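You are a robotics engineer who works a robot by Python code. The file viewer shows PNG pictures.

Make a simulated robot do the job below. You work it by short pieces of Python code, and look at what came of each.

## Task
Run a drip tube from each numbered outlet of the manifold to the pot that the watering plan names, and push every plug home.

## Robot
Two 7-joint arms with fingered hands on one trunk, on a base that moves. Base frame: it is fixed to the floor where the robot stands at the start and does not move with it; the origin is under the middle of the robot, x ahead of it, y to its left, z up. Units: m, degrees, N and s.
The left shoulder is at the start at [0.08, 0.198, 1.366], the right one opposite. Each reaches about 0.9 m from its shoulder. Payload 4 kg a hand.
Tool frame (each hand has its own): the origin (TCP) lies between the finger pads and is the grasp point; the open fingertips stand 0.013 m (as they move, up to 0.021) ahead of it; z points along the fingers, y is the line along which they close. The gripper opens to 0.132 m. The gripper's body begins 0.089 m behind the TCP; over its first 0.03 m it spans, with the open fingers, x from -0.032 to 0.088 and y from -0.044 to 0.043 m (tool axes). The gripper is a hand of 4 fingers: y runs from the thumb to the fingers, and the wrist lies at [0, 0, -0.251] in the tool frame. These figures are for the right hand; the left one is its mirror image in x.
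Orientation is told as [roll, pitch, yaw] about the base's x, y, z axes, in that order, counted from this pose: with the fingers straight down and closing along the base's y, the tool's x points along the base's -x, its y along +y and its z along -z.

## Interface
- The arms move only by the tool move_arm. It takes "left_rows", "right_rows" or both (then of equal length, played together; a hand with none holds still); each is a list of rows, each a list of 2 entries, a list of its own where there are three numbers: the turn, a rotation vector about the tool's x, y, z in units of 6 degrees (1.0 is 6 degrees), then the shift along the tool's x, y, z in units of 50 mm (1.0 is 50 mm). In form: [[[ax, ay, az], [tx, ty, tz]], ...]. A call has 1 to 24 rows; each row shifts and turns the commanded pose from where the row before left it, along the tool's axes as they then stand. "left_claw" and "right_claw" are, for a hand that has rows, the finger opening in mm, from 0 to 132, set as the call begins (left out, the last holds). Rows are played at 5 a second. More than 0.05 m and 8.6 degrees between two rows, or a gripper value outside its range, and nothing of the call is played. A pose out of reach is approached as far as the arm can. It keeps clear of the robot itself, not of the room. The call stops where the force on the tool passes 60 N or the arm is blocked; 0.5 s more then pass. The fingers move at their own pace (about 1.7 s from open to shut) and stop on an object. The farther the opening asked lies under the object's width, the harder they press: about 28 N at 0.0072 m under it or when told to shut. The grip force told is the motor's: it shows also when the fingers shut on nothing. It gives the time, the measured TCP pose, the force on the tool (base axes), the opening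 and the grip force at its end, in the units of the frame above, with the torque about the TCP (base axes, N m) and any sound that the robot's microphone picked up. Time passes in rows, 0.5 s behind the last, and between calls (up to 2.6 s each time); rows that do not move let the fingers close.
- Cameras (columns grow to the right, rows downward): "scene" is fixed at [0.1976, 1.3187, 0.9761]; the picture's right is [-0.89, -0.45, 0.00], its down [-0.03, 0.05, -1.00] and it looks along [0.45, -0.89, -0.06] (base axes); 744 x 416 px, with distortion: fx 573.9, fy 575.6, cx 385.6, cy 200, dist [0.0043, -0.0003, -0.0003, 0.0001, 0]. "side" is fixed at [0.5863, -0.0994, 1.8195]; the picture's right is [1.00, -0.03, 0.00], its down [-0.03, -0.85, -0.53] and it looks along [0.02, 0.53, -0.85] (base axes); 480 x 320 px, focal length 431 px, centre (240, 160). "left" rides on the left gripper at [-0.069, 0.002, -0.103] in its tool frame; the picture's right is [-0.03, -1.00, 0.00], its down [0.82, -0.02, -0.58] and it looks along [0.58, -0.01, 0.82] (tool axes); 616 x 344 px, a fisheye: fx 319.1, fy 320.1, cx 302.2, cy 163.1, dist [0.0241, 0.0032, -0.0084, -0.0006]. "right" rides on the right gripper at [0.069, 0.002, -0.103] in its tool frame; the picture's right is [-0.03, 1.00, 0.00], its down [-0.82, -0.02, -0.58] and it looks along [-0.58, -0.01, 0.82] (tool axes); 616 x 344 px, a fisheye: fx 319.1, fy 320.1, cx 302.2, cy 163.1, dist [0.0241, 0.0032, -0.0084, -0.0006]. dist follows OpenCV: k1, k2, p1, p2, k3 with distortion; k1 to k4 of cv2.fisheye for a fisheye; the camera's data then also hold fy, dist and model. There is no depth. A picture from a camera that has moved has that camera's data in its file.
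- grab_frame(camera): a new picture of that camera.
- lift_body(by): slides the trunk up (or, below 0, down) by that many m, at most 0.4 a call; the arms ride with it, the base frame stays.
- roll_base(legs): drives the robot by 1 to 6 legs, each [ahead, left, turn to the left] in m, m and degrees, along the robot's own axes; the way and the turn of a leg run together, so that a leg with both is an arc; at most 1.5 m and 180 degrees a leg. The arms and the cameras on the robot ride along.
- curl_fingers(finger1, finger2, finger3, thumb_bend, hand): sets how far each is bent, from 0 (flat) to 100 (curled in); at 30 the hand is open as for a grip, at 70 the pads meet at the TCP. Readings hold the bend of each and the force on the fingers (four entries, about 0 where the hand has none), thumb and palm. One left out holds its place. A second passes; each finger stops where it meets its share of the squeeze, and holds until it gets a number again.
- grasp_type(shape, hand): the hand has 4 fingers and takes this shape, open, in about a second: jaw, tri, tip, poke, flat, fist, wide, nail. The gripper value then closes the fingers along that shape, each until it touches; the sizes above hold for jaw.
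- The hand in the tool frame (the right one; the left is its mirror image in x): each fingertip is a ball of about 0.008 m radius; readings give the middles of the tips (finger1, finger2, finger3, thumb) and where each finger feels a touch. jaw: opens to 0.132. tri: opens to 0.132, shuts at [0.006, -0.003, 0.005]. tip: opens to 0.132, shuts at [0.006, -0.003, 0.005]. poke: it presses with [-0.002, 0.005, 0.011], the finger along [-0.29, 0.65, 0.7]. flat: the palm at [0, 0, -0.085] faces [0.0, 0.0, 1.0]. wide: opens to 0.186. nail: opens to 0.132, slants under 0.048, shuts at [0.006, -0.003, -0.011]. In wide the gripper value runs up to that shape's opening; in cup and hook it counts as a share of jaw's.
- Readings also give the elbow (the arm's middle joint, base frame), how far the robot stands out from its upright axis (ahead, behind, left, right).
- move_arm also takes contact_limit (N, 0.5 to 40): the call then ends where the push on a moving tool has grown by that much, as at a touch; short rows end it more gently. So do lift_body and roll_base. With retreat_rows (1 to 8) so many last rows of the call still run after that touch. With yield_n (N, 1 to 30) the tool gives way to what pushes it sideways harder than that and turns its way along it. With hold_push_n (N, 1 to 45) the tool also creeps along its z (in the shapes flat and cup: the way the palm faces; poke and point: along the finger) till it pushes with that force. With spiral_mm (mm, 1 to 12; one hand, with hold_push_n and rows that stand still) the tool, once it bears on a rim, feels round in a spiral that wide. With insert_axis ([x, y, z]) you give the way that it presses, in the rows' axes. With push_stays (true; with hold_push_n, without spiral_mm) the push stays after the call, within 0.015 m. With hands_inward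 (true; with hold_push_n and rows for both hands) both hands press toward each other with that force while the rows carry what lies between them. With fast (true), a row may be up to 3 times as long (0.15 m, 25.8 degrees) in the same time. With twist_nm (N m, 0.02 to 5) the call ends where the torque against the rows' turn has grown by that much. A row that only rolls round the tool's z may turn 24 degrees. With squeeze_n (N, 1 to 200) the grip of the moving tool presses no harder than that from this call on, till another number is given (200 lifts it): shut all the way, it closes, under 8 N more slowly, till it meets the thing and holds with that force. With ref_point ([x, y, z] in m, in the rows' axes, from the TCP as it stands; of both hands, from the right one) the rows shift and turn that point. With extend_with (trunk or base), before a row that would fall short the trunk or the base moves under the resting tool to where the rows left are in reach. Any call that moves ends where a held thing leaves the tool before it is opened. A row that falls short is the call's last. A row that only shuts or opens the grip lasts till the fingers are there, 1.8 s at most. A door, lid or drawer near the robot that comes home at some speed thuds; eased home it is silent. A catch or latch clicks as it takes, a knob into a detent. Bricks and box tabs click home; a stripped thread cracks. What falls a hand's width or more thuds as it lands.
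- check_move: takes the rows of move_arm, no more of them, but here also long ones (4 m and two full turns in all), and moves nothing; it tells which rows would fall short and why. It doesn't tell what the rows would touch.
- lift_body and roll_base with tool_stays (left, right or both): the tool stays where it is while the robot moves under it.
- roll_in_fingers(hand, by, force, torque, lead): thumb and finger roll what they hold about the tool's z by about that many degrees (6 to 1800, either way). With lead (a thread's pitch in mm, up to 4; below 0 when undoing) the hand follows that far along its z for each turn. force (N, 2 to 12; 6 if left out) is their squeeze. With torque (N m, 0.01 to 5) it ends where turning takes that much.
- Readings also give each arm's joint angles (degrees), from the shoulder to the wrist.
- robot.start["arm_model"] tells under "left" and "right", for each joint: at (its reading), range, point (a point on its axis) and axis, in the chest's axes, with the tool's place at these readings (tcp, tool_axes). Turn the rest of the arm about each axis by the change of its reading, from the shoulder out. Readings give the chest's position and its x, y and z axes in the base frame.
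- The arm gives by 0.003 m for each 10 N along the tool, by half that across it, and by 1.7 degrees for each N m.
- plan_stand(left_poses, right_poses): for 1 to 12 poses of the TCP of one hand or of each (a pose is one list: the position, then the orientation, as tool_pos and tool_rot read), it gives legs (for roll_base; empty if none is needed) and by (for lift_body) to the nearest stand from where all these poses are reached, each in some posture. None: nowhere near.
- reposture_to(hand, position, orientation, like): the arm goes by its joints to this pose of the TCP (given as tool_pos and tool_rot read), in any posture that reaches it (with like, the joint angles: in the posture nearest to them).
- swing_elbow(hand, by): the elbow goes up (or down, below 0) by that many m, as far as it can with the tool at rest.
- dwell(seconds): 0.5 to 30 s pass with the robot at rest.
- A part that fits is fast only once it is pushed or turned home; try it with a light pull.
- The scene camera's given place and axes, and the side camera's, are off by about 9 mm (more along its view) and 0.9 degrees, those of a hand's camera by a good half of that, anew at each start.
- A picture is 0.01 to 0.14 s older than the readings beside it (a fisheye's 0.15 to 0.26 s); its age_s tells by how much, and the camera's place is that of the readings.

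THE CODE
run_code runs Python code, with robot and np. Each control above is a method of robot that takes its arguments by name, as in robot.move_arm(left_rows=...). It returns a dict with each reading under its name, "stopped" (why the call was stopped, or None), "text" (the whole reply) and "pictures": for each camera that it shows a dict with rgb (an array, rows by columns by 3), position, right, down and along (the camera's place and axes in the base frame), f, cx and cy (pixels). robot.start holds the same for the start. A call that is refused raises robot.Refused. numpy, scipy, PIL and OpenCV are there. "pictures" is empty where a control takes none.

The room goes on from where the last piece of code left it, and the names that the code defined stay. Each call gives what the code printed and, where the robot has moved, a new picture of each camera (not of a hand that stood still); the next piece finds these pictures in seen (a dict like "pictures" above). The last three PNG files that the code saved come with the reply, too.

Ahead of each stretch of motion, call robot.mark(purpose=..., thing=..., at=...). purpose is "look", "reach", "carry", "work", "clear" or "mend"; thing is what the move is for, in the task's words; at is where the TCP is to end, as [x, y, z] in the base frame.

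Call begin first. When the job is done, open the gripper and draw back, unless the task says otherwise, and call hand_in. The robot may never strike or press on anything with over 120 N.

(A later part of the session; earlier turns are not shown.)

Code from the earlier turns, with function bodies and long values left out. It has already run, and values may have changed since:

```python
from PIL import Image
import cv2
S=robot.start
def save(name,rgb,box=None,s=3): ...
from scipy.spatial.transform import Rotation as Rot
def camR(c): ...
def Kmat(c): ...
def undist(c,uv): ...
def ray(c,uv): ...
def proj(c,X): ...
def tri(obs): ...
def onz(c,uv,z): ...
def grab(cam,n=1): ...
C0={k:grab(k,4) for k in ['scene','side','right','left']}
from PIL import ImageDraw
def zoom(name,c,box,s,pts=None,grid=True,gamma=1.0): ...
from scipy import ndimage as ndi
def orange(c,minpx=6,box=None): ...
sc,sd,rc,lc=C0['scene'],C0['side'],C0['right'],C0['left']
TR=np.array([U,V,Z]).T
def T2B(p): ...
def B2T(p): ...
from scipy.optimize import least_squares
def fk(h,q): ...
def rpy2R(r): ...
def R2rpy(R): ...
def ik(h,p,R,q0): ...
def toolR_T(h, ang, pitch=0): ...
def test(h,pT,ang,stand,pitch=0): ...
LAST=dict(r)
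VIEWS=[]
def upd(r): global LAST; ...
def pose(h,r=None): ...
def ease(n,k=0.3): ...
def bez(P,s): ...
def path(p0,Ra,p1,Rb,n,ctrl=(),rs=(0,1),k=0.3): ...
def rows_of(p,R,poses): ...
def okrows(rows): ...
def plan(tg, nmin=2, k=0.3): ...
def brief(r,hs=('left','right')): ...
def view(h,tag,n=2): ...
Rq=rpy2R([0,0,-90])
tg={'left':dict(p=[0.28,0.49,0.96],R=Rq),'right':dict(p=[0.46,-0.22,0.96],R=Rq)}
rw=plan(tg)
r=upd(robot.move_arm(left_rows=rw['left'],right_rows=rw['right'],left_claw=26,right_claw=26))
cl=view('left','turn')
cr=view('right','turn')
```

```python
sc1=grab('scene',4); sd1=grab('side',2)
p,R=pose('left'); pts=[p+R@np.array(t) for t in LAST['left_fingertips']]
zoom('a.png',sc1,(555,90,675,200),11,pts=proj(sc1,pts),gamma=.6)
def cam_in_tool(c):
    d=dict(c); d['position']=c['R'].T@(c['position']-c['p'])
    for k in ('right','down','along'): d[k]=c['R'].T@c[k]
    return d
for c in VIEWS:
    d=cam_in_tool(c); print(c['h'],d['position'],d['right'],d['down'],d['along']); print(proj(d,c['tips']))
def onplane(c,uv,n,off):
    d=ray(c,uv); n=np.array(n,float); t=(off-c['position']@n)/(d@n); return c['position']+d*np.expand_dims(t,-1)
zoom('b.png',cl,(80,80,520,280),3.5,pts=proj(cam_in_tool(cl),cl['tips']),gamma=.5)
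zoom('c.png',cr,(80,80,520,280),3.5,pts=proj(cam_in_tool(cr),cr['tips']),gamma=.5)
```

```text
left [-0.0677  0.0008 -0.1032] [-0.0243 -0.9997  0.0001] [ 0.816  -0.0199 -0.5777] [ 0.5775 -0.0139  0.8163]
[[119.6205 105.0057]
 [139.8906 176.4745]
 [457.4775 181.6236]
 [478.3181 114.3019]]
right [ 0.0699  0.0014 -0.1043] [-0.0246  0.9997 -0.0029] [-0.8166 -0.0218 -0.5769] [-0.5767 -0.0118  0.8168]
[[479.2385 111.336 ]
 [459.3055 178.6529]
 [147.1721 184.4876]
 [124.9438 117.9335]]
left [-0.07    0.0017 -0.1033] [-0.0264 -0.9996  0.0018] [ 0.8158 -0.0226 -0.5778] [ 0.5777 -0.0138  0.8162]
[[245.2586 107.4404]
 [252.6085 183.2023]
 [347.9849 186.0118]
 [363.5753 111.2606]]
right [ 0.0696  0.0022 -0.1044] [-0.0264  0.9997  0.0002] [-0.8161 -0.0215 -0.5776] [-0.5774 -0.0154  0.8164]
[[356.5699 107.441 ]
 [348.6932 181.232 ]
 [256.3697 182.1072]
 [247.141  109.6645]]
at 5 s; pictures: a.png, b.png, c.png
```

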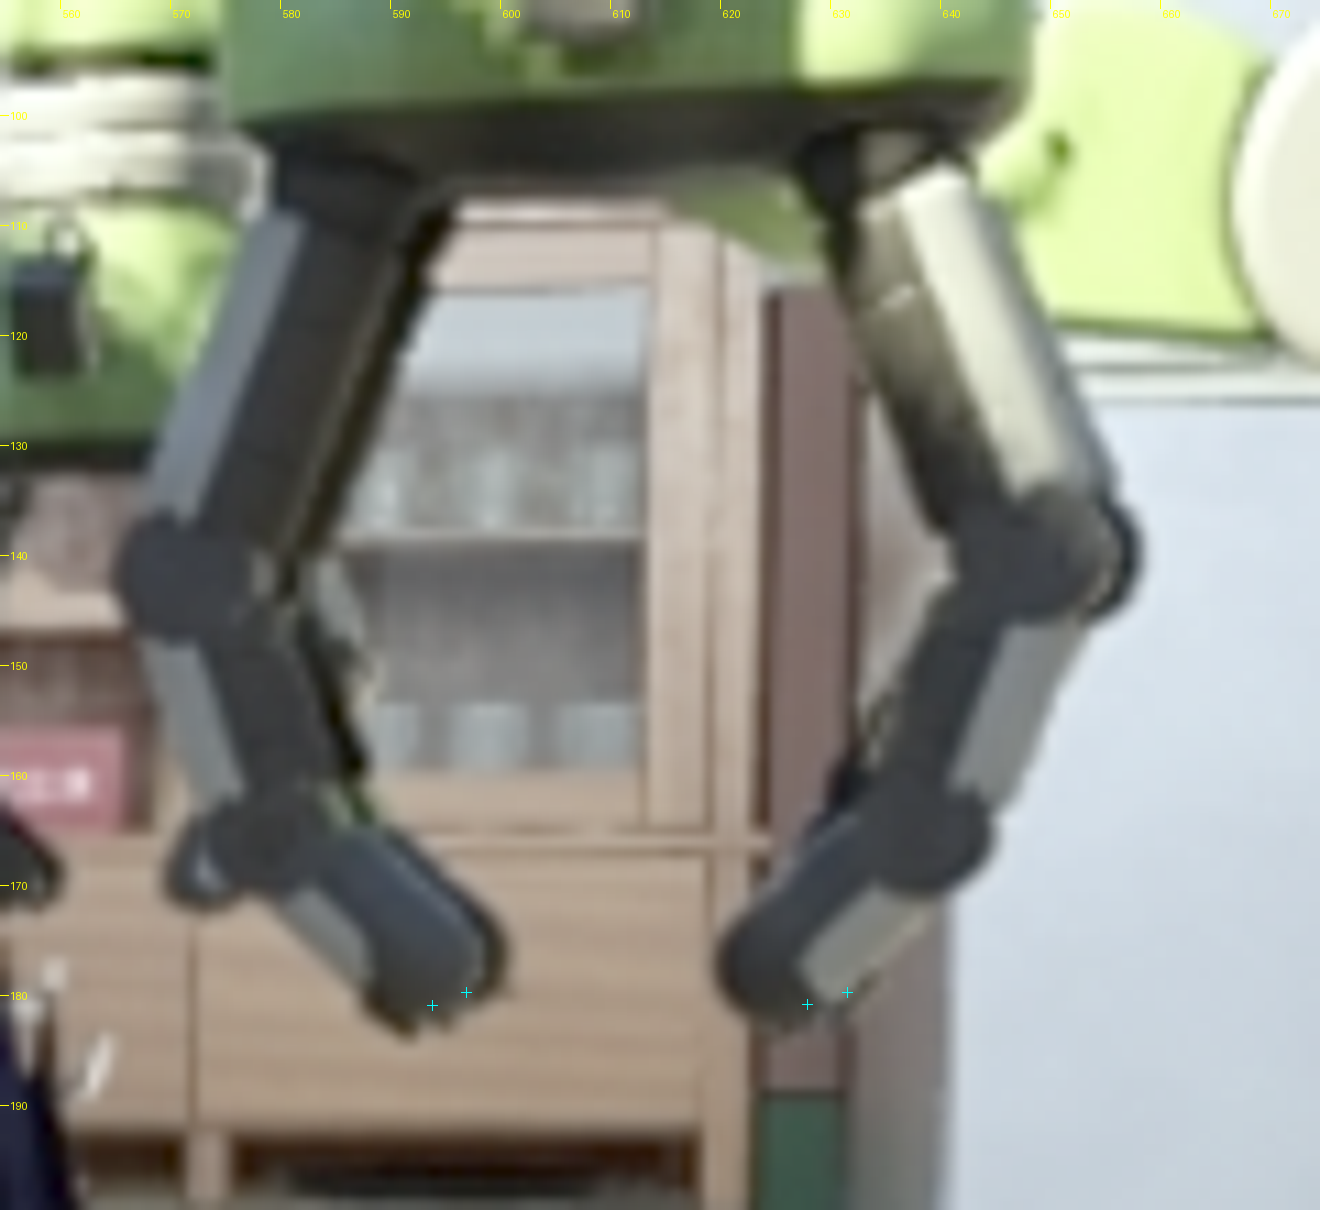

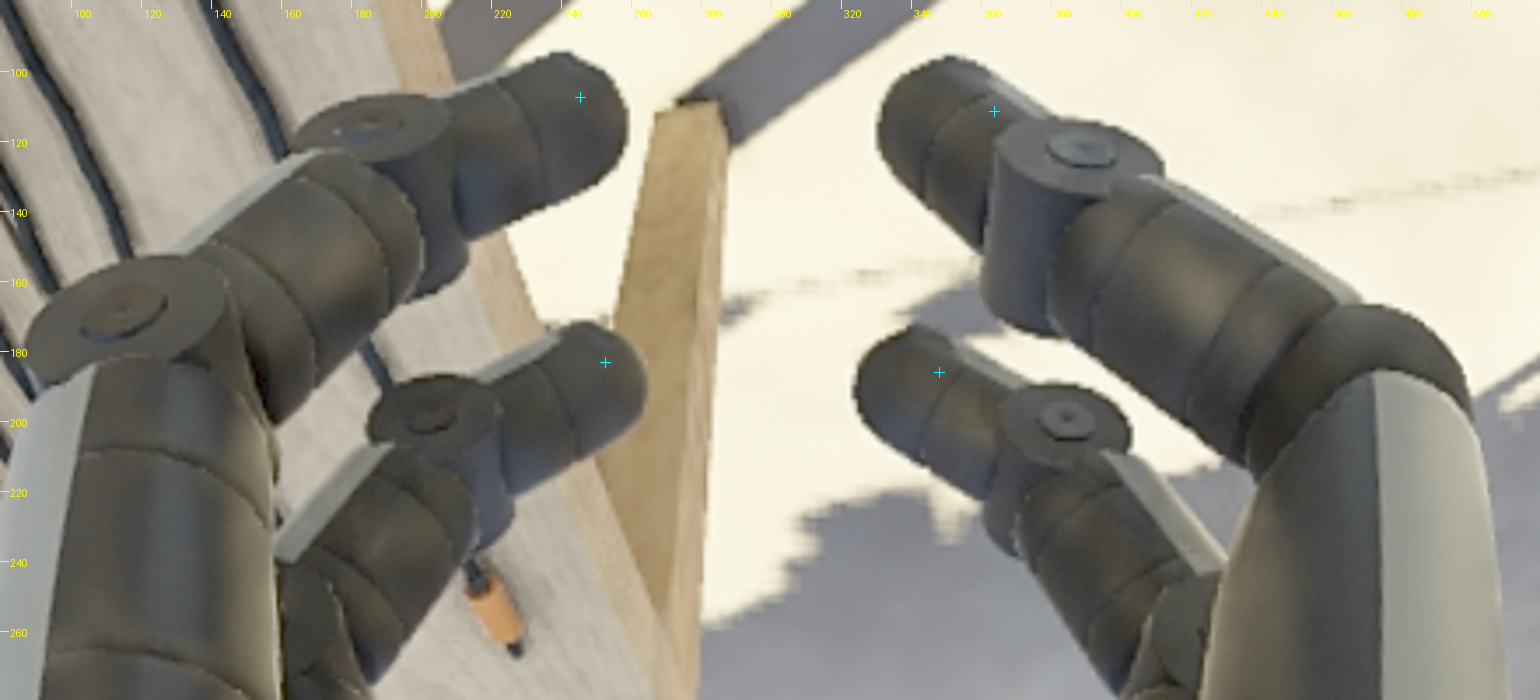

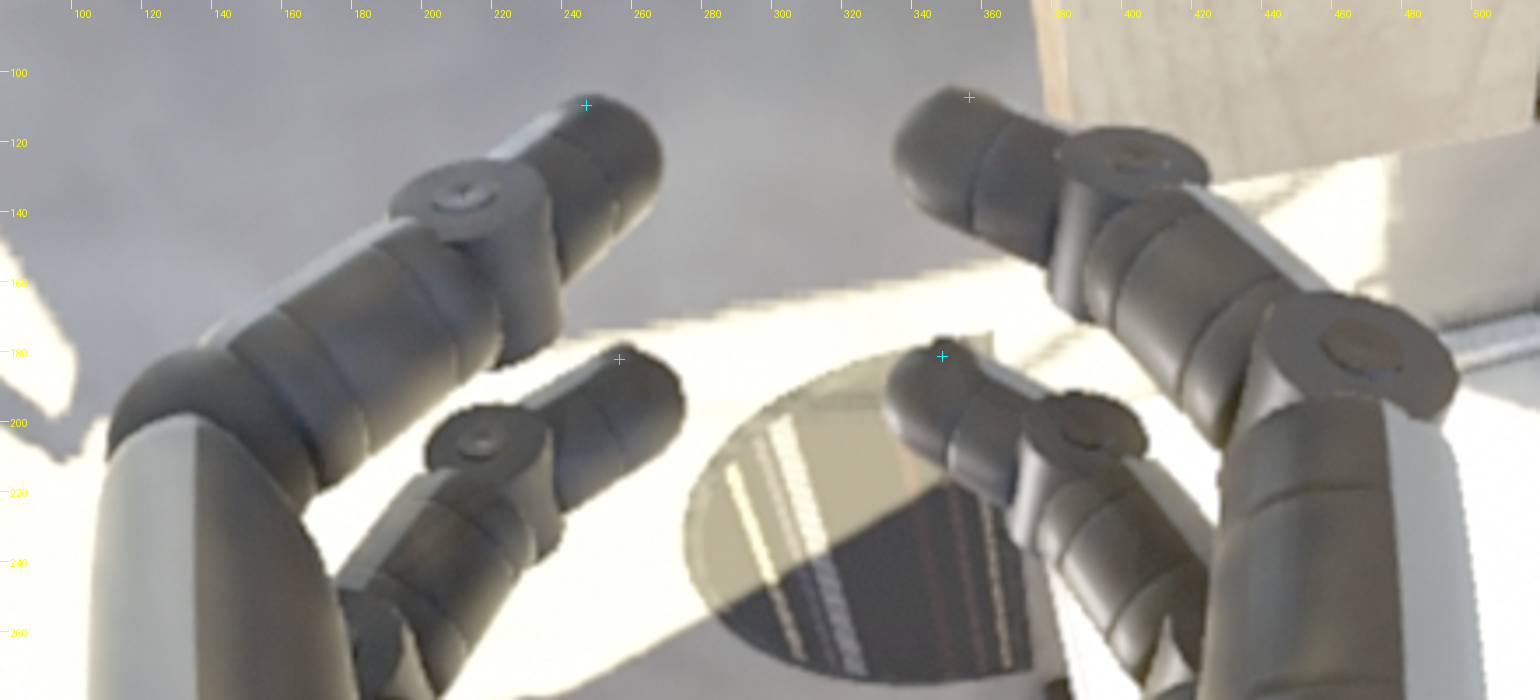

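```python
def leg_to(uv,head=11.6):
    ch=np.array(LAST['chest position']); ax=np.array(LAST['chest axes']); h0=np.arctan2(ax[0][1],ax[0][0])
    tgt=T2B([uv[0],uv[1],0]); d=tgt[:2]-ch[:2]; th=np.radians(head)-h0
    a=h0+th/2; Rm=np.array([[np.cos(a),np.sin(a)],[-np.sin(a),np.cos(a)]])
    l=Rm@d/np.sinc(th/2/np.pi)
    return [float(l[0]),float(l[1]),float(np.degrees(th))]
leg=leg_to((-0.585,0.0)); print(leg)
robot.mark(purpose="reach",thing="drip tubes on the table",at=T2B([-0.125,-0.22,0.96]).tolist())
r=upd(robot.roll_base(legs=[leg])); brief(r); print(r['chest axes'],B2T(r['chest position']))
cl=view('left','drive'); cr=view('right','drive')
zoom('a.png',cl,(0,0,616,344),2.5,gamma=.7); zoom('b.png',cr,(0,0,616,344),2.5,gamma=.7)
```

```text
[0.2945458482735271, 0.2962743839788954, 11.6]
t 8.0 stopped None base [0.2674, 0.3224, 11.6] chest [0.2685, 0.3238, 1.3701]
left T [-0.3016  0.4853  0.9603] rot [-0.2, -0.1, -78.4] F(T) [ 0.5  0.3 -0.8] w 0.0264 g 0.0 ff [0.1, 0.1, 0.0, 0.0, 0.1, 0.1] q [ 56 -36  84  61 126 140  70]
right T [-0.123  -0.225   0.9617] rot [-0.1, -0.1, -78.6] F(T) [ 0.5 -0.   0.2] w 0.0257 g 0.1 ff [0.0, 0.0, 0.1, 0.0, 0.1, 0.1] q [  4 -14  53  79 105 165 101]
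[[0.9802, 0.1978, -0.0019], [-0.1978, 0.9802, -0.001], [0.0017, 0.0013, 1.0]] [-0.58   -0.0019  1.3701]
at 8 s; pictures: scene, right, left, side, a.png, b.png
```

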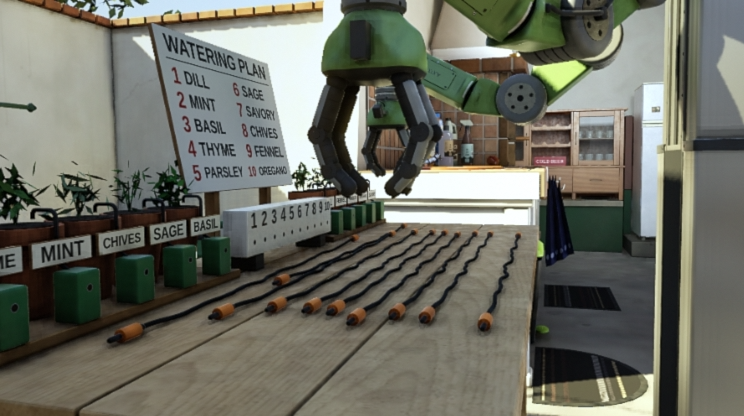

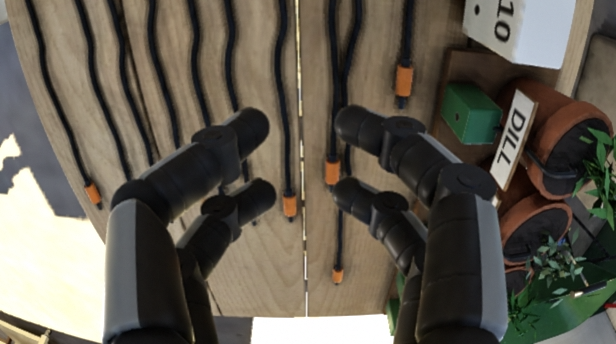

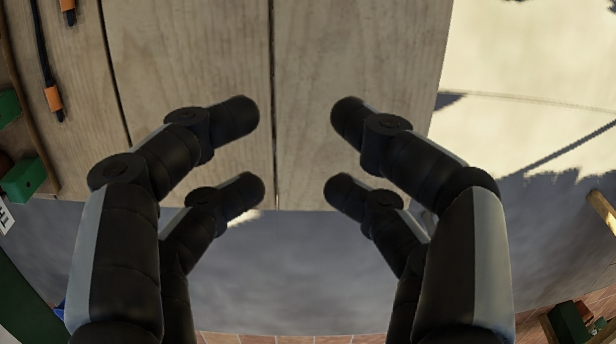

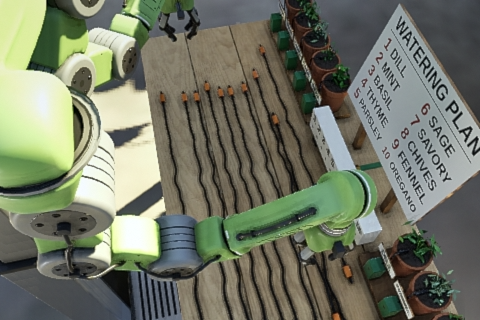

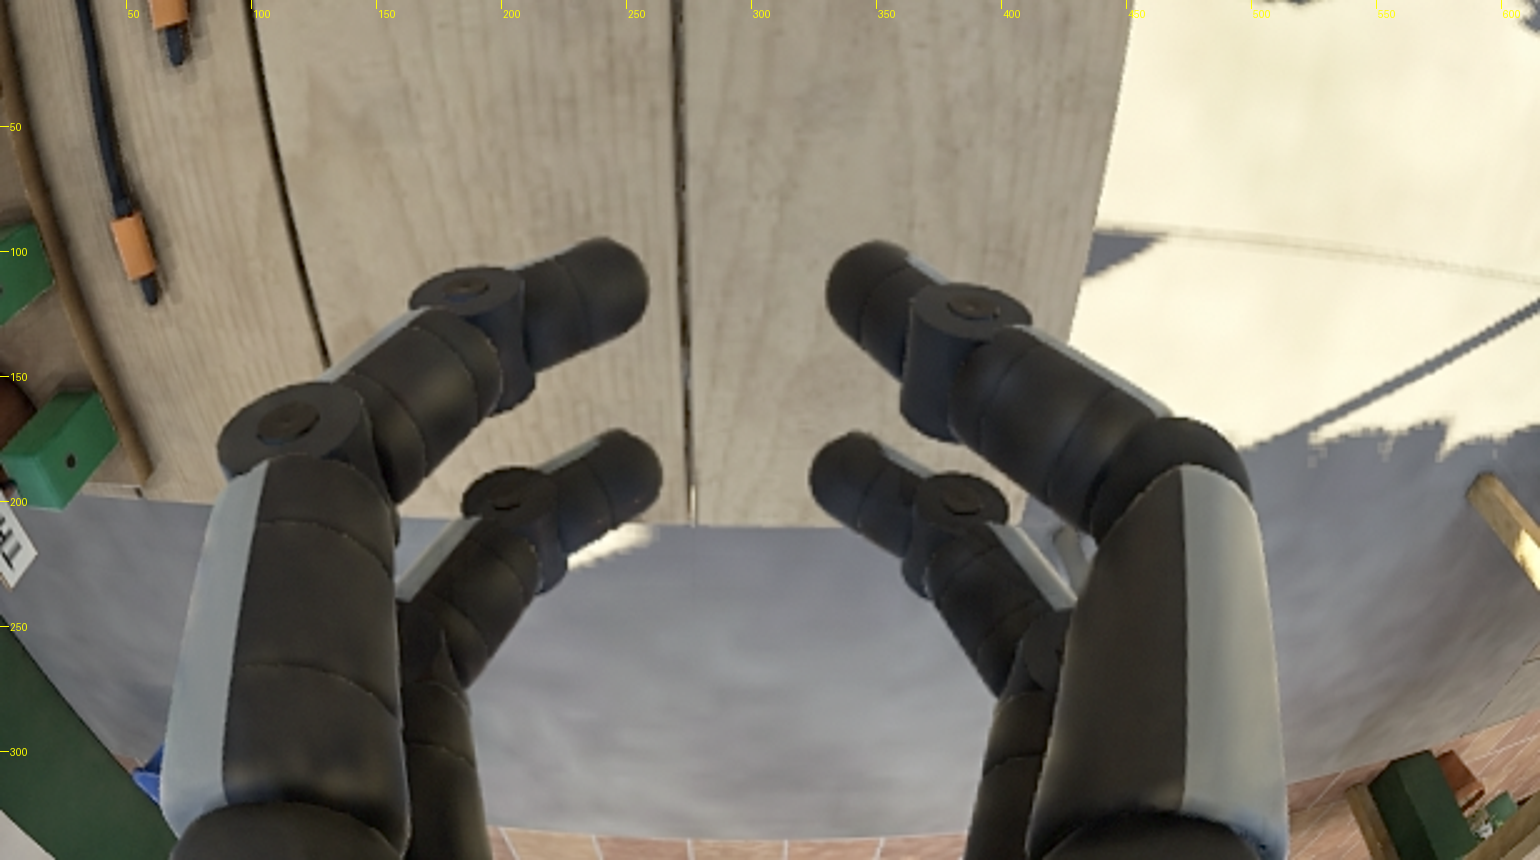

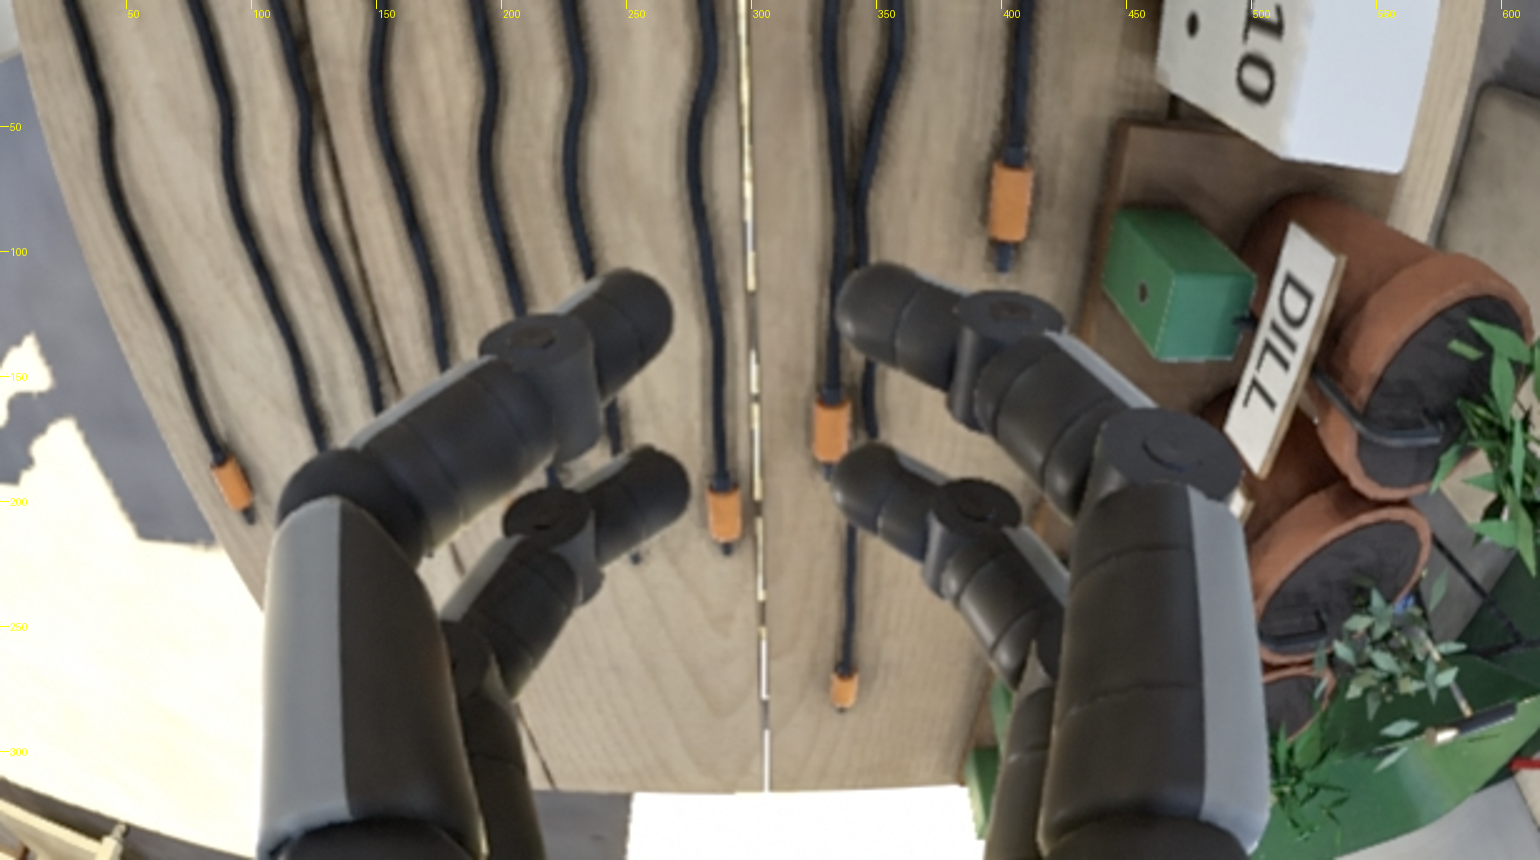

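```python
def mkcam(h,x,p=None,R=None):
    sg=1 if h=='right' else -1
    al=np.array([-0.5773*sg,-0.0137,0.8164]); al/=np.linalg.norm(al)
    rt=np.array([-0.0255,0.9997*sg,0.0]); rt-=al*(rt@al); rt/=np.linalg.norm(rt)
    dn=np.cross(al,rt)
    M=Rot.from_rotvec(x[3:6]).as_matrix()@np.array([rt,dn,al]).T
    pos=np.array([0.069*sg,0.002,-0.1035])+x[:3]
    if p is not None: pos=p+R@pos; M=R@M
    return dict(position=pos,right=M[:,0],down=M[:,1],along=M[:,2],f=319.1,fy=320.1,cx=302.2,cy=163.1,dist=np.array([0.0241,0.0032,-0.0084,-0.0006]),model='fisheye')
def samp(img,uv):
    uv=np.asarray(uv); return np.stack([ndi.map_coordinates(img[...,k],[uv[...,1],uv[...,0]],order=1,mode='nearest') for k in range(img.shape[2])],-1)
def tipsnom(h,w): 
    y=w/2+0.008
    return [np.array([sx*0.018,sy*y,0.005]) for sx in (1,-1) for sy in (1,-1)]
def ball_edges(cam,img,cen,r,linkdir,rng):
    d=cen-cam['position']; D=np.linalg.norm(d); d/=D; a=np.arcsin(r/D)
    e1=linkdir-d*(linkdir@d); e1/=np.linalg.norm(e1); e2=np.cross(d,e1); out=[]
    c2=proj(cam,cen)
    for t in np.radians(np.arange(-85,86,8)):
        n=np.cos(t)*e1+np.sin(t)*e2
        sp=n*np.cos(a)-d*np.sin(a)
        back=np.array([0,-linkdir[2],linkdir[1]]); back*=np.sign(back[1]*cen[1]+1e-9)
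        if sp@back>0.25: continue   # nail side
        q=proj(cam,cam['position']+d*np.cos(a)+n*np.sin(a)); nn=(q-c2)/np.linalg.norm(q-c2)
        s=np.arange(-rng,rng+.01,.25); v=samp(img,q+s[:,None]*nn).mean(-1)
        g=ndi.gaussian_filter1d(v,2.5,order=1); i=np.argmax(g)
        if 0<i<len(s)-1 and g[i]>1.0: out.append(q+s[i]*nn)
    return np.array(out).reshape(-1,2)
CAL={}
def calib(h,x0,vs,rngs=(7,4,2.5,2)):
    x=np.array(x0,float)
    for rng in rngs:
        E=[]
        for c in vs:
            cam=mkcam(h,x); img=c['rgb'].astype(float); w=0.132 if c['w']>0.1 else 0.026
            al=np.radians(38.7 if w<0.1 else 77)
            for cen in tipsnom(h,w):
                ld=np.array([0,-np.sign(cen[1])*np.cos(al),np.sin(al)])
                e=ball_edges(cam,img,cen,x[6],ld,rng)
                if len(e): E.append((cen,e,c))
        def f(x):
            cam=mkcam(h,x); res=[]
            for cen,e,c in E:
                d=cen-cam['position']; D=np.linalg.norm(d)
                res.append((np.arccos(ray(cam,e)@d/D)-np.arcsin(x[6]/D))*320)
            return np.r_[np.concatenate(res),x[3:6]/np.radians(0.5)*1.0]
        s=least_squares(f,x,loss='soft_l1',f_scale=0.5,x_scale=[.001]*3+[.01]*3+[.001]); x=s.x
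        print(h,x[:3]*1000,np.degrees(x[3:6]),x[6]*1000,np.median(abs(s.fun)),len(s.fun))
    return x,E
for h,x0 in (('left',[0.002,-0.003,0,0,0,0,0.008]),('right',[0.004,0.0,0.002,0,0,0,0.008])):
    vs=[c for c in VIEWS if c['h']==h]
    CAL[h],E=calib(h,x0,vs,(8,6,4,2.5,2))
    ims=[]
    for c in vs[:2]:
        ims.append(zoom(None,c,(90,80,520,220),3.6,pts=np.concatenate([e for _,e,cc in E if cc is c]+[proj(mkcam(h,CAL[h]),[cen for cen,_,cc in E if cc is c])]),gamma=.6))
    im=Image.new('RGB',(ims[0].width,ims[0].height*2)); im.paste(ims[0],(0,0)); im.paste(ims[1],(0,ims[0].height)); im.save(h+'.png')
```

```text
left [-0.0895 -3.4344 -1.5765] [ 0.1463 -1.5477  0.1845] 7.765527991805465 0.9228085173300893 144
left [-1.4394 -3.9036 -1.2085] [ 0.1882 -1.3121  0.5411] 7.75445131838944 0.42639622946289535 227
left [-1.6823 -3.8176 -1.0494] [ 0.1991 -1.1888  0.5009] 7.748221811473261 0.3771217917246428 224
left [-1.6694 -3.8636 -1.0429] [ 0.1804 -1.195   0.5045] 7.751623805123454 0.467832696354582 224
left [-1.7657 -3.8184 -0.9501] [ 0.2024 -1.1365  0.5064] 7.758361791028826 0.43765202848374263 222
right [ 8.5502 -0.7589 -3.7911] [-0.183   0.4892 -0.0177] 7.87030706876524 0.4716456251408818 212
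right [ 8.9962 -0.8325 -4.6497] [-0.1815  0.5594 -0.0329] 7.797633550080517 0.31126780839929147 216
right [ 9.0842 -0.9845 -4.6766] [-0.2387  0.5344 -0.0377] 7.767993742315453 0.2583296566214488 214
right [ 8.8387 -0.9652 -4.8286] [-0.219   0.6684 -0.0506] 7.7716891943769015 0.28061470010469103 207
right [ 8.9604 -0.9691 -4.7687] [-0.2242  0.6131 -0.0457] 7.763864635418105 0.2554359917600513 206
at 8 s; pictures: left.png, right.png
```

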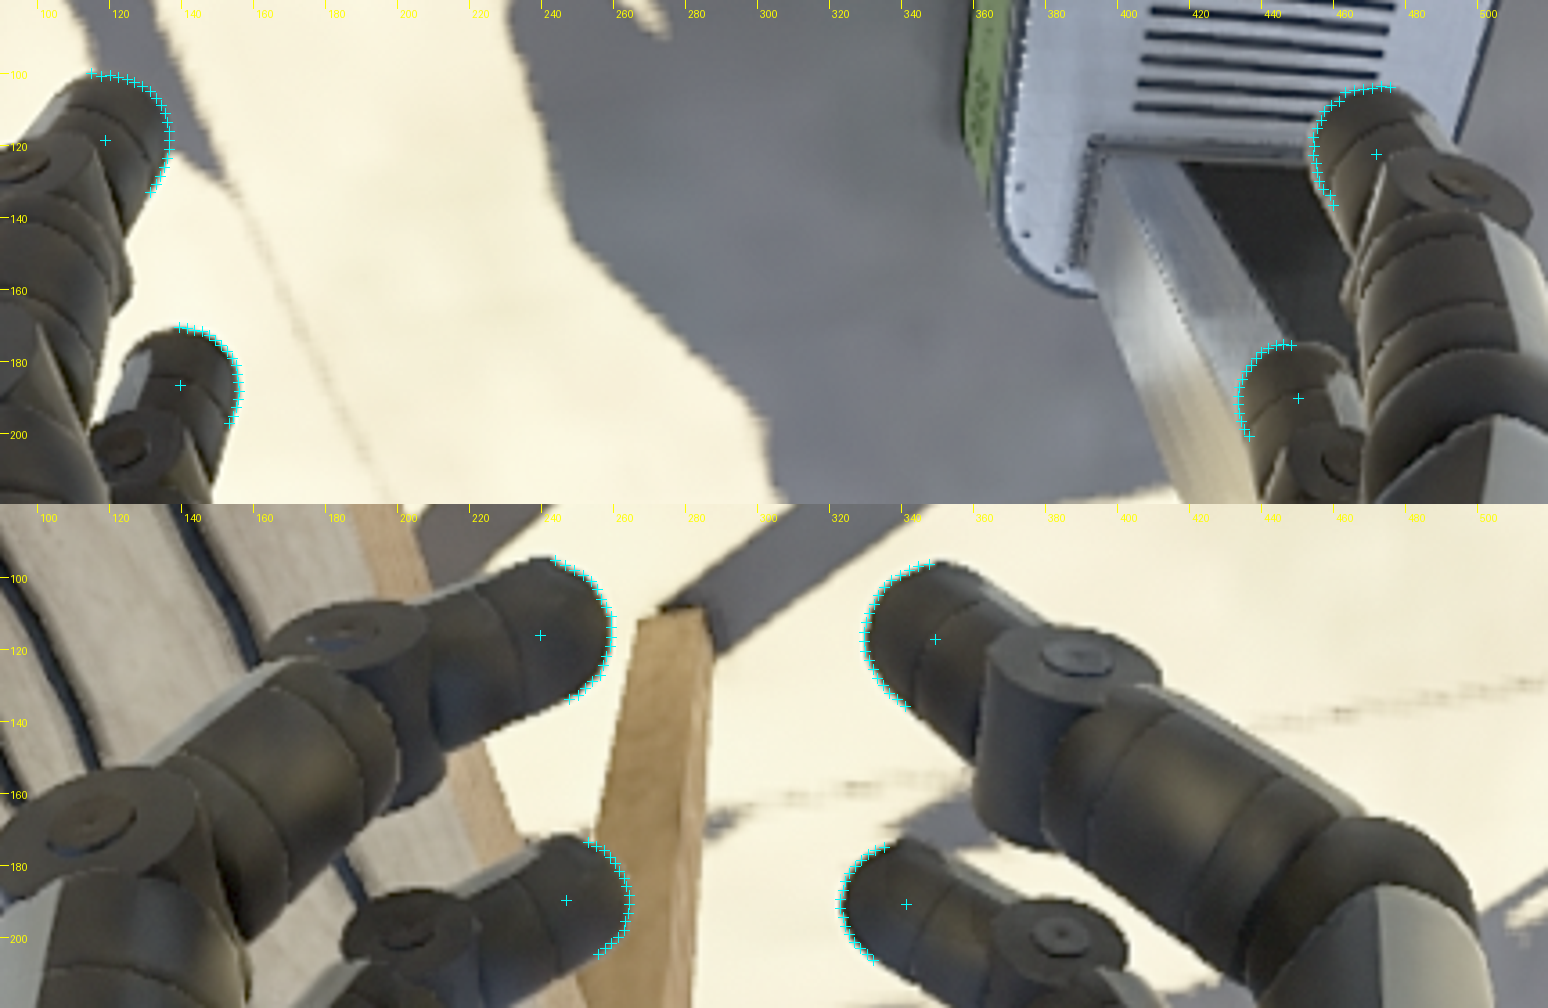

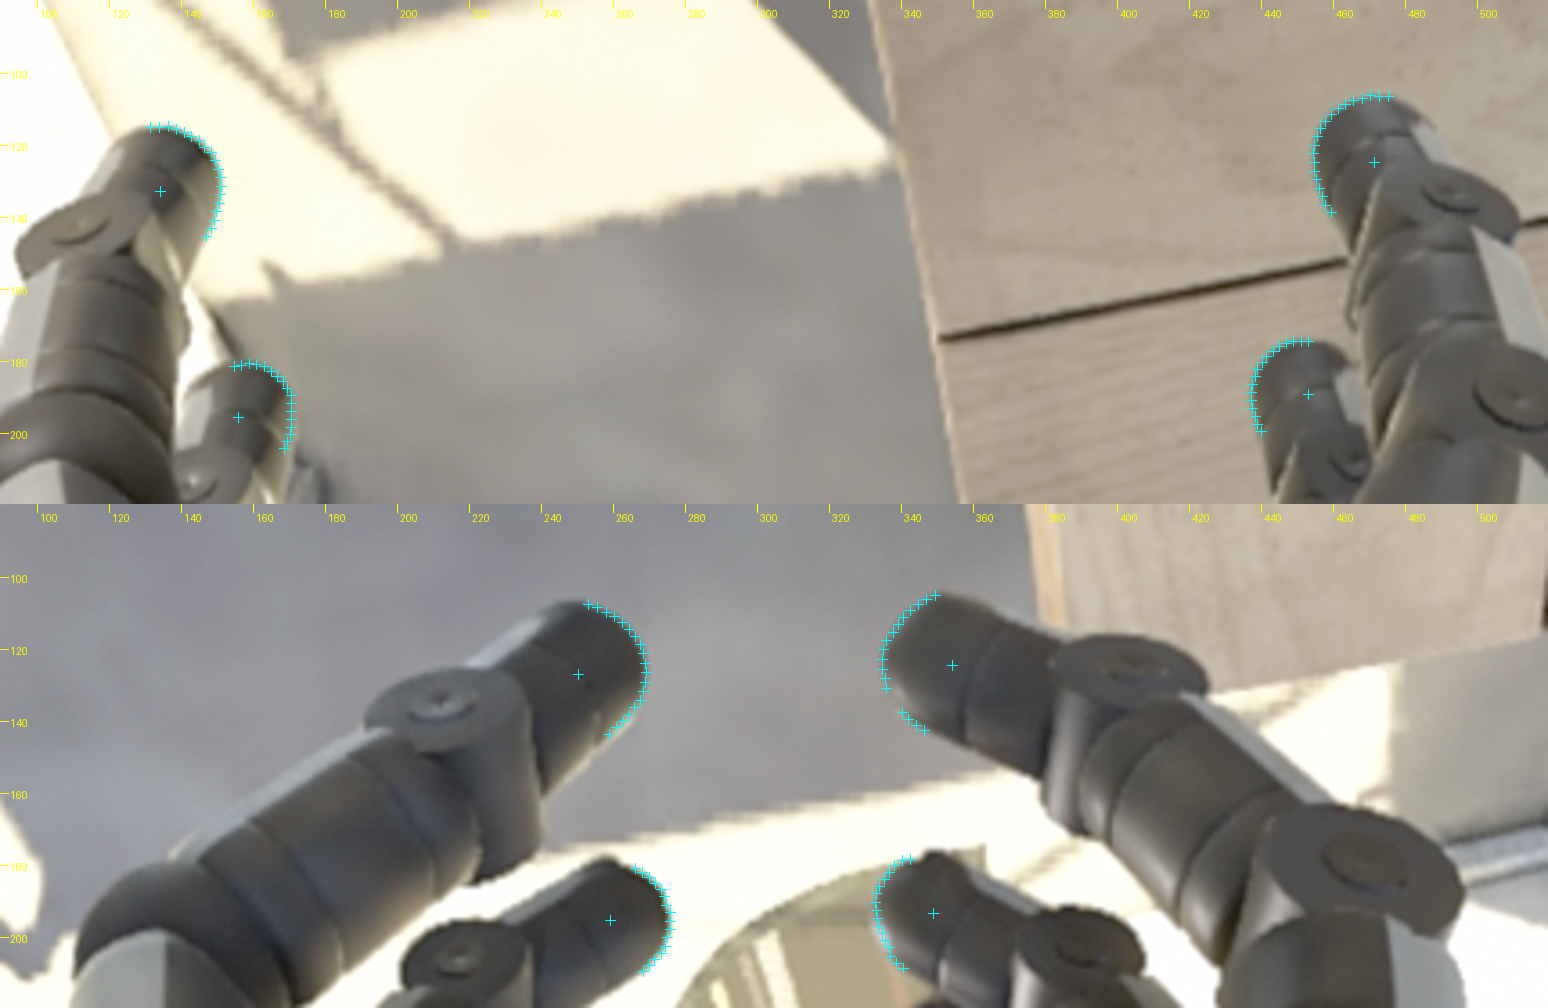

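```python
def wc(c):
    d=mkcam(c['h'],CAL[c['h']],c['p'],c['R']); d['rgb']=c['rgb']; return d
def ortho(c,ur,vr,z,ppm=3.0,name=None,gamma=.7,pts=None,step=0.02):
    # picture: up = +u, left = +v
    us=np.arange(ur[1],ur[0],-0.001/ppm); vs=np.arange(vr[1],vr[0],-0.001/ppm)
    VV,UU=np.meshgrid(vs,us); X=T2B(np.stack([UU,VV,np.full_like(UU,z)],-1).reshape(-1,3))
    uv=proj(c,X).reshape(*UU.shape,2).astype(np.float32)
    im=cv2.remap(c['rgb'],uv[...,0],uv[...,1],cv2.INTER_CUBIC)
    im=Image.fromarray((255*(im/255.)**gamma).astype(np.uint8)); d=ImageDraw.Draw(im)
    for v in np.arange(np.ceil(vr[0]/step)*step,vr[1],step):
        x=(vr[1]-v)*1000*ppm; d.line([x,0,x,10],fill='yellow'); d.text((x+2,10),'%d'%round(v*1000),fill='yellow')
    for u in np.arange(np.ceil(ur[0]/step)*step,ur[1],step):
        y=(ur[1]-u)*1000*ppm; d.line([0,y,10,y],fill='yellow'); d.text((12,y-5),'%d'%round(u*1000),fill='yellow')
    if pts is not None:
        for p in pts:
            x=(vr[1]-p[1])*1000*ppm;y=(ur[1]-p[0])*1000*ppm; d.line([x-6,y,x+6,y],fill='cyan'); d.line([x,y-6,x,y+6],fill='cyan')
    if name: im.save(name)
    return im
ortho(wc(cr),(-0.2,0.06),(-0.6,-0.12),0.813,3,'a.png')
ortho(wc(cl),(-0.16,0.06),(0.38,0.68),0.813,4,'b.png')
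ortho(C0['side'],(-0.2,0.06),(-0.4,0.56),0.811,1.6,'c.png',step=0.05)
print('Jr',[(B2T(x),e) for x,e in [tri([(wc(cr),(404,80.3)),(wc(rc),(596,236.9))])]])
print('dill',[(B2T(x),e) for x,e in [tri([(wc(cr),(456.8,117)),(wc(rc),(593.6,269.3))])]])
print('Hr',[(B2T(x),e) for x,e in [tri([(wc(cr),(332.5,172)),(wc(rc),(568.5,228.4))])]])
print('Gr',[(B2T(x),e) for x,e in [tri([(wc(cr),(289.6,206)),(wc(rc),(556,214.9))])]])
print('Ar',[(B2T(x),e) for x,e in [tri([(wc(cr),(92.5,193.3)),(wc(rc),(608.6,40.6))])]])
print('m10',B2T(onz(wc(cr),(476.3,9.6),0.856)),'thyme',B2T(onz(wc(cl),(28,184.2),0.856)))
```

```text
Jr [(array([-0.0339, -0.2419,  0.8041]), [array([-2. , -1.6]), array([-0.5,  1.2])])]
dill [(array([ 0.0038, -0.2577,  0.8458]), [array([-1.6, -1.6]), array([-0.3,  1. ])])]
Hr [(array([-0.0962, -0.341 ,  0.8053]), [array([-1.2, -1. ]), array([-0.4,  1. ])])]
Gr [(array([-0.1426, -0.3861,  0.8061]), [array([-1. , -0.9]), array([-0.4,  1. ])])]
Ar [(array([-0.3936, -0.3676,  0.8063]), [array([-1.4, -0.3]), array([-1. ,  1.1])])]
m10 [ 0.0006 -0.1682  0.856 ] thyme [-0.007  0.587  0.856]
at 8 s; pictures: a.png, b.png, c.png
```

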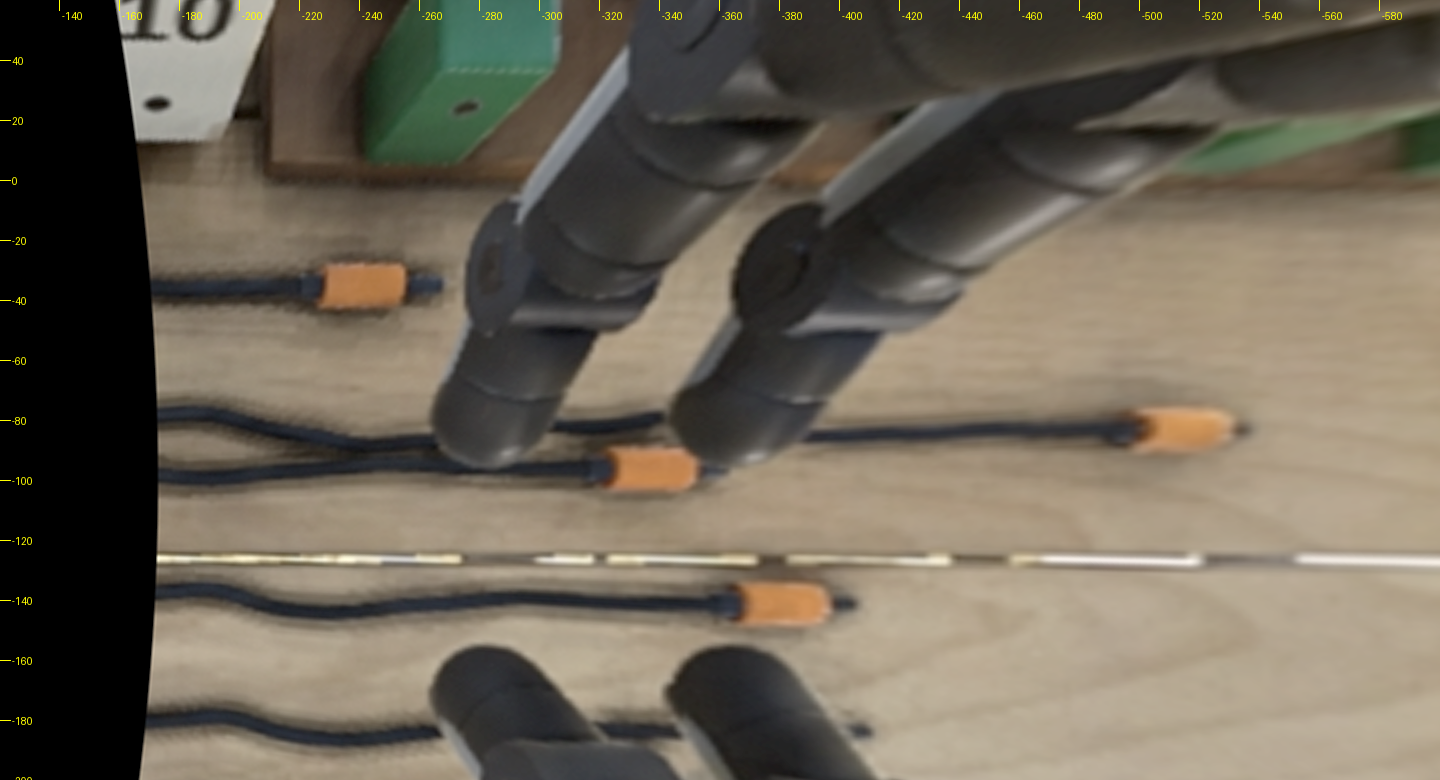

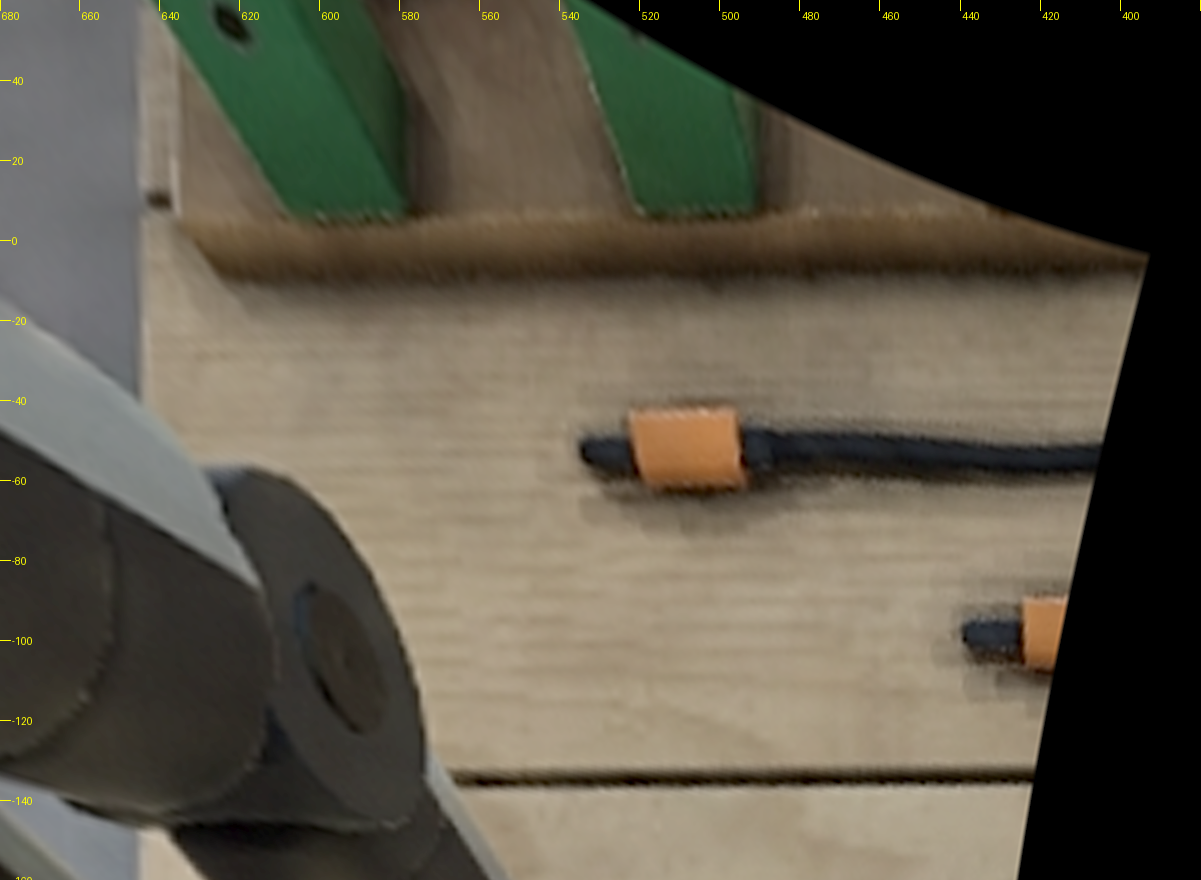

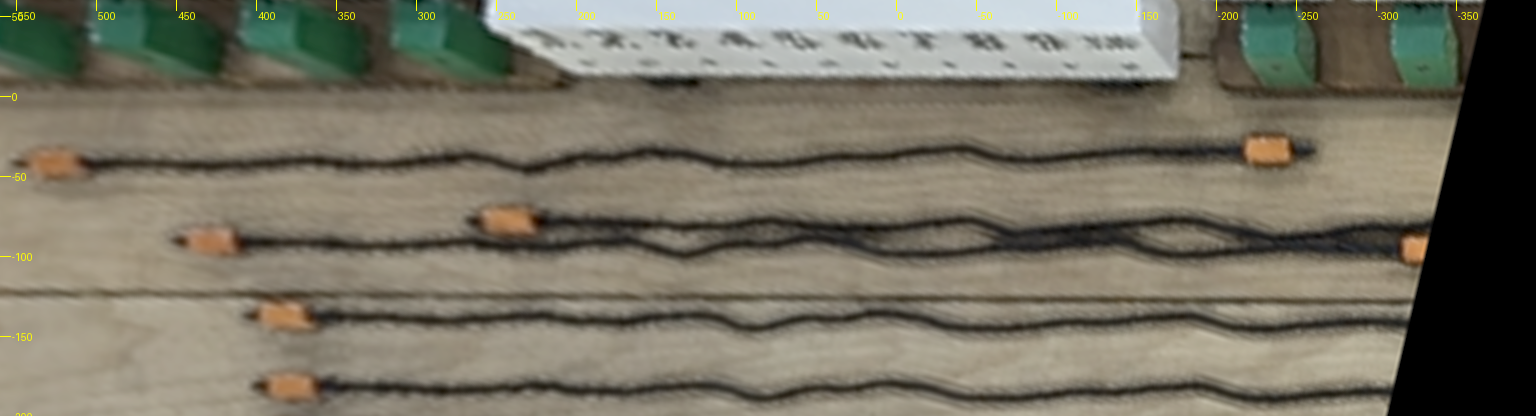

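```python
EST={h:pose(h) for h in ('left','right')}
def pose(h,r=None):
    if r is not None: return np.array(r[h+'_tool_pos'],float), rpy2R(r[h+'_tool_rot'])
    return EST[h]
def apply_rows(p,R,rows):
    for a,t in rows:
        p=p+R@np.array(t)*0.05; R=R@Rot.from_rotvec(np.radians(np.array(a)*6)).as_matrix()
    return p,R
LOG=[]
def fuse(r,rw,gain=0.4):
    global LAST
    LAST=r
    for h in ('left','right'):
        pm,Rm=pose(h,r)
        if rw is None or (r['stopped'] and h in rw): EST[h]=(pm,Rm); continue
        p,R=apply_rows(*EST[h],rw.get(h,[]))
        dp=pm-p; dw=Rot.from_matrix(Rm@R.T).as_rotvec()
        g=gain if np.linalg.norm(dp)<0.004 else 1.0
        if h in rw: print('  ',h,'meas-pred mm',np.round(dp@TR*1000,1),'deg',np.round(np.degrees(dw@TR),2))
        EST[h]=(p+g*dp,Rot.from_rotvec(g*dw).as_matrix()@R)
    LOG.append((r['clock'],rw,{k:v for k,v in r.items() if k not in('pictures','text')}))
def run(rw,claw=None,show=True,**kw):
    a={h+'_rows':v for h,v in rw.items()}
    for h,w in (claw or {}).items(): a[h+'_claw']=w
    r=robot.move_arm(**a,**kw); fuse(r,rw)
    if show: brief(r,list(rw))
    return r
def check(rw):
    t=robot.check_move(**{h+'_rows':v for h,v in rw.items()})['text']
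    t='\n'.join(l for l in t.split('\n') if 'fingertips' not in l); print(t); return t.startswith('every row')
PINCH={'left':np.array([0.018,0,0.005]),'right':np.array([-0.018,0,0.005])}
def hR(h,ang,roll=0,pitch=0):
    # roll>0: the hand's top leans to the right, seen along the plug toward its tip
    a=np.radians(ang); d=np.array([np.cos(a),np.sin(a),0])
    return TR@Rot.from_rotvec(d*np.radians(roll)).as_matrix()@toolR_T(h,ang,pitch)
def at(h,pT,R,pt=None): return dict(p=T2B(pT)-R@(PINCH[h] if pt is None else pt),R=R)
tg={'right':at('right',(-0.083,-0.518,0.862),hR('right',-90)),'left':at('left',(-0.099,0.410,0.862),hR('left',90))}
for h in tg: tg[h]['ctrl']=[tg[h]['p']+[0,0,0.06]]
rw=plan(tg,8); print(len(rw['left']))
if check(rw):
    robot.mark(purpose="reach",thing="plug of the tube for outlet 6",at=tg['right']['p'].tolist())
    r=run(rw,dict(left=22,right=22))
    cl=view('left','preH'); cr=view('right','preI')
    zoom('a.png',cl,(0,0,616,344),2.5,gamma=.7); zoom('b.png',cr,(0,0,616,344),2.5,gamma=.7)
```

```text
12
every row is in reach
   left meas-pred mm [ 1.3 -2.1  0.7] deg [ 0.1 -0.  -0.1]
   right meas-pred mm [ 1.8 -0.9 -1.7] deg [ 0.  -0.  -0.2]
t 11.5 stopped None base [0.2673, 0.3223, 11.6] chest [0.2699, 0.3224, 1.3773]
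  >> left joints allow a turn about the tool's z of: [290.0, -60.0]
  >> right joints allow a turn about the tool's z of: [70.0, -280.0]
right T [-0.0812 -0.5009  0.8653] rot [0.0, 0.0, -78.6] F(T) [-0.8 -0.   0.3] w 0.0226 g 0.1 ff [0.0, 0.1, 0.0, 0.0, 0.1, 0.1] q [ 35  23  20  53 140 118 105]
left T [-0.0977  0.3899  0.8677] rot [0.0, 0.1, -78.5] F(T) [0.9 0.2 0.6] w 0.0225 g 0.1 ff [0.0, 0.0, 0.1, 0.0, 0.1, 0.0] q [ 26  -2  47  52 139 120 113]
at 11 s; pictures: scene, right, left, side, a.png, b.png
```

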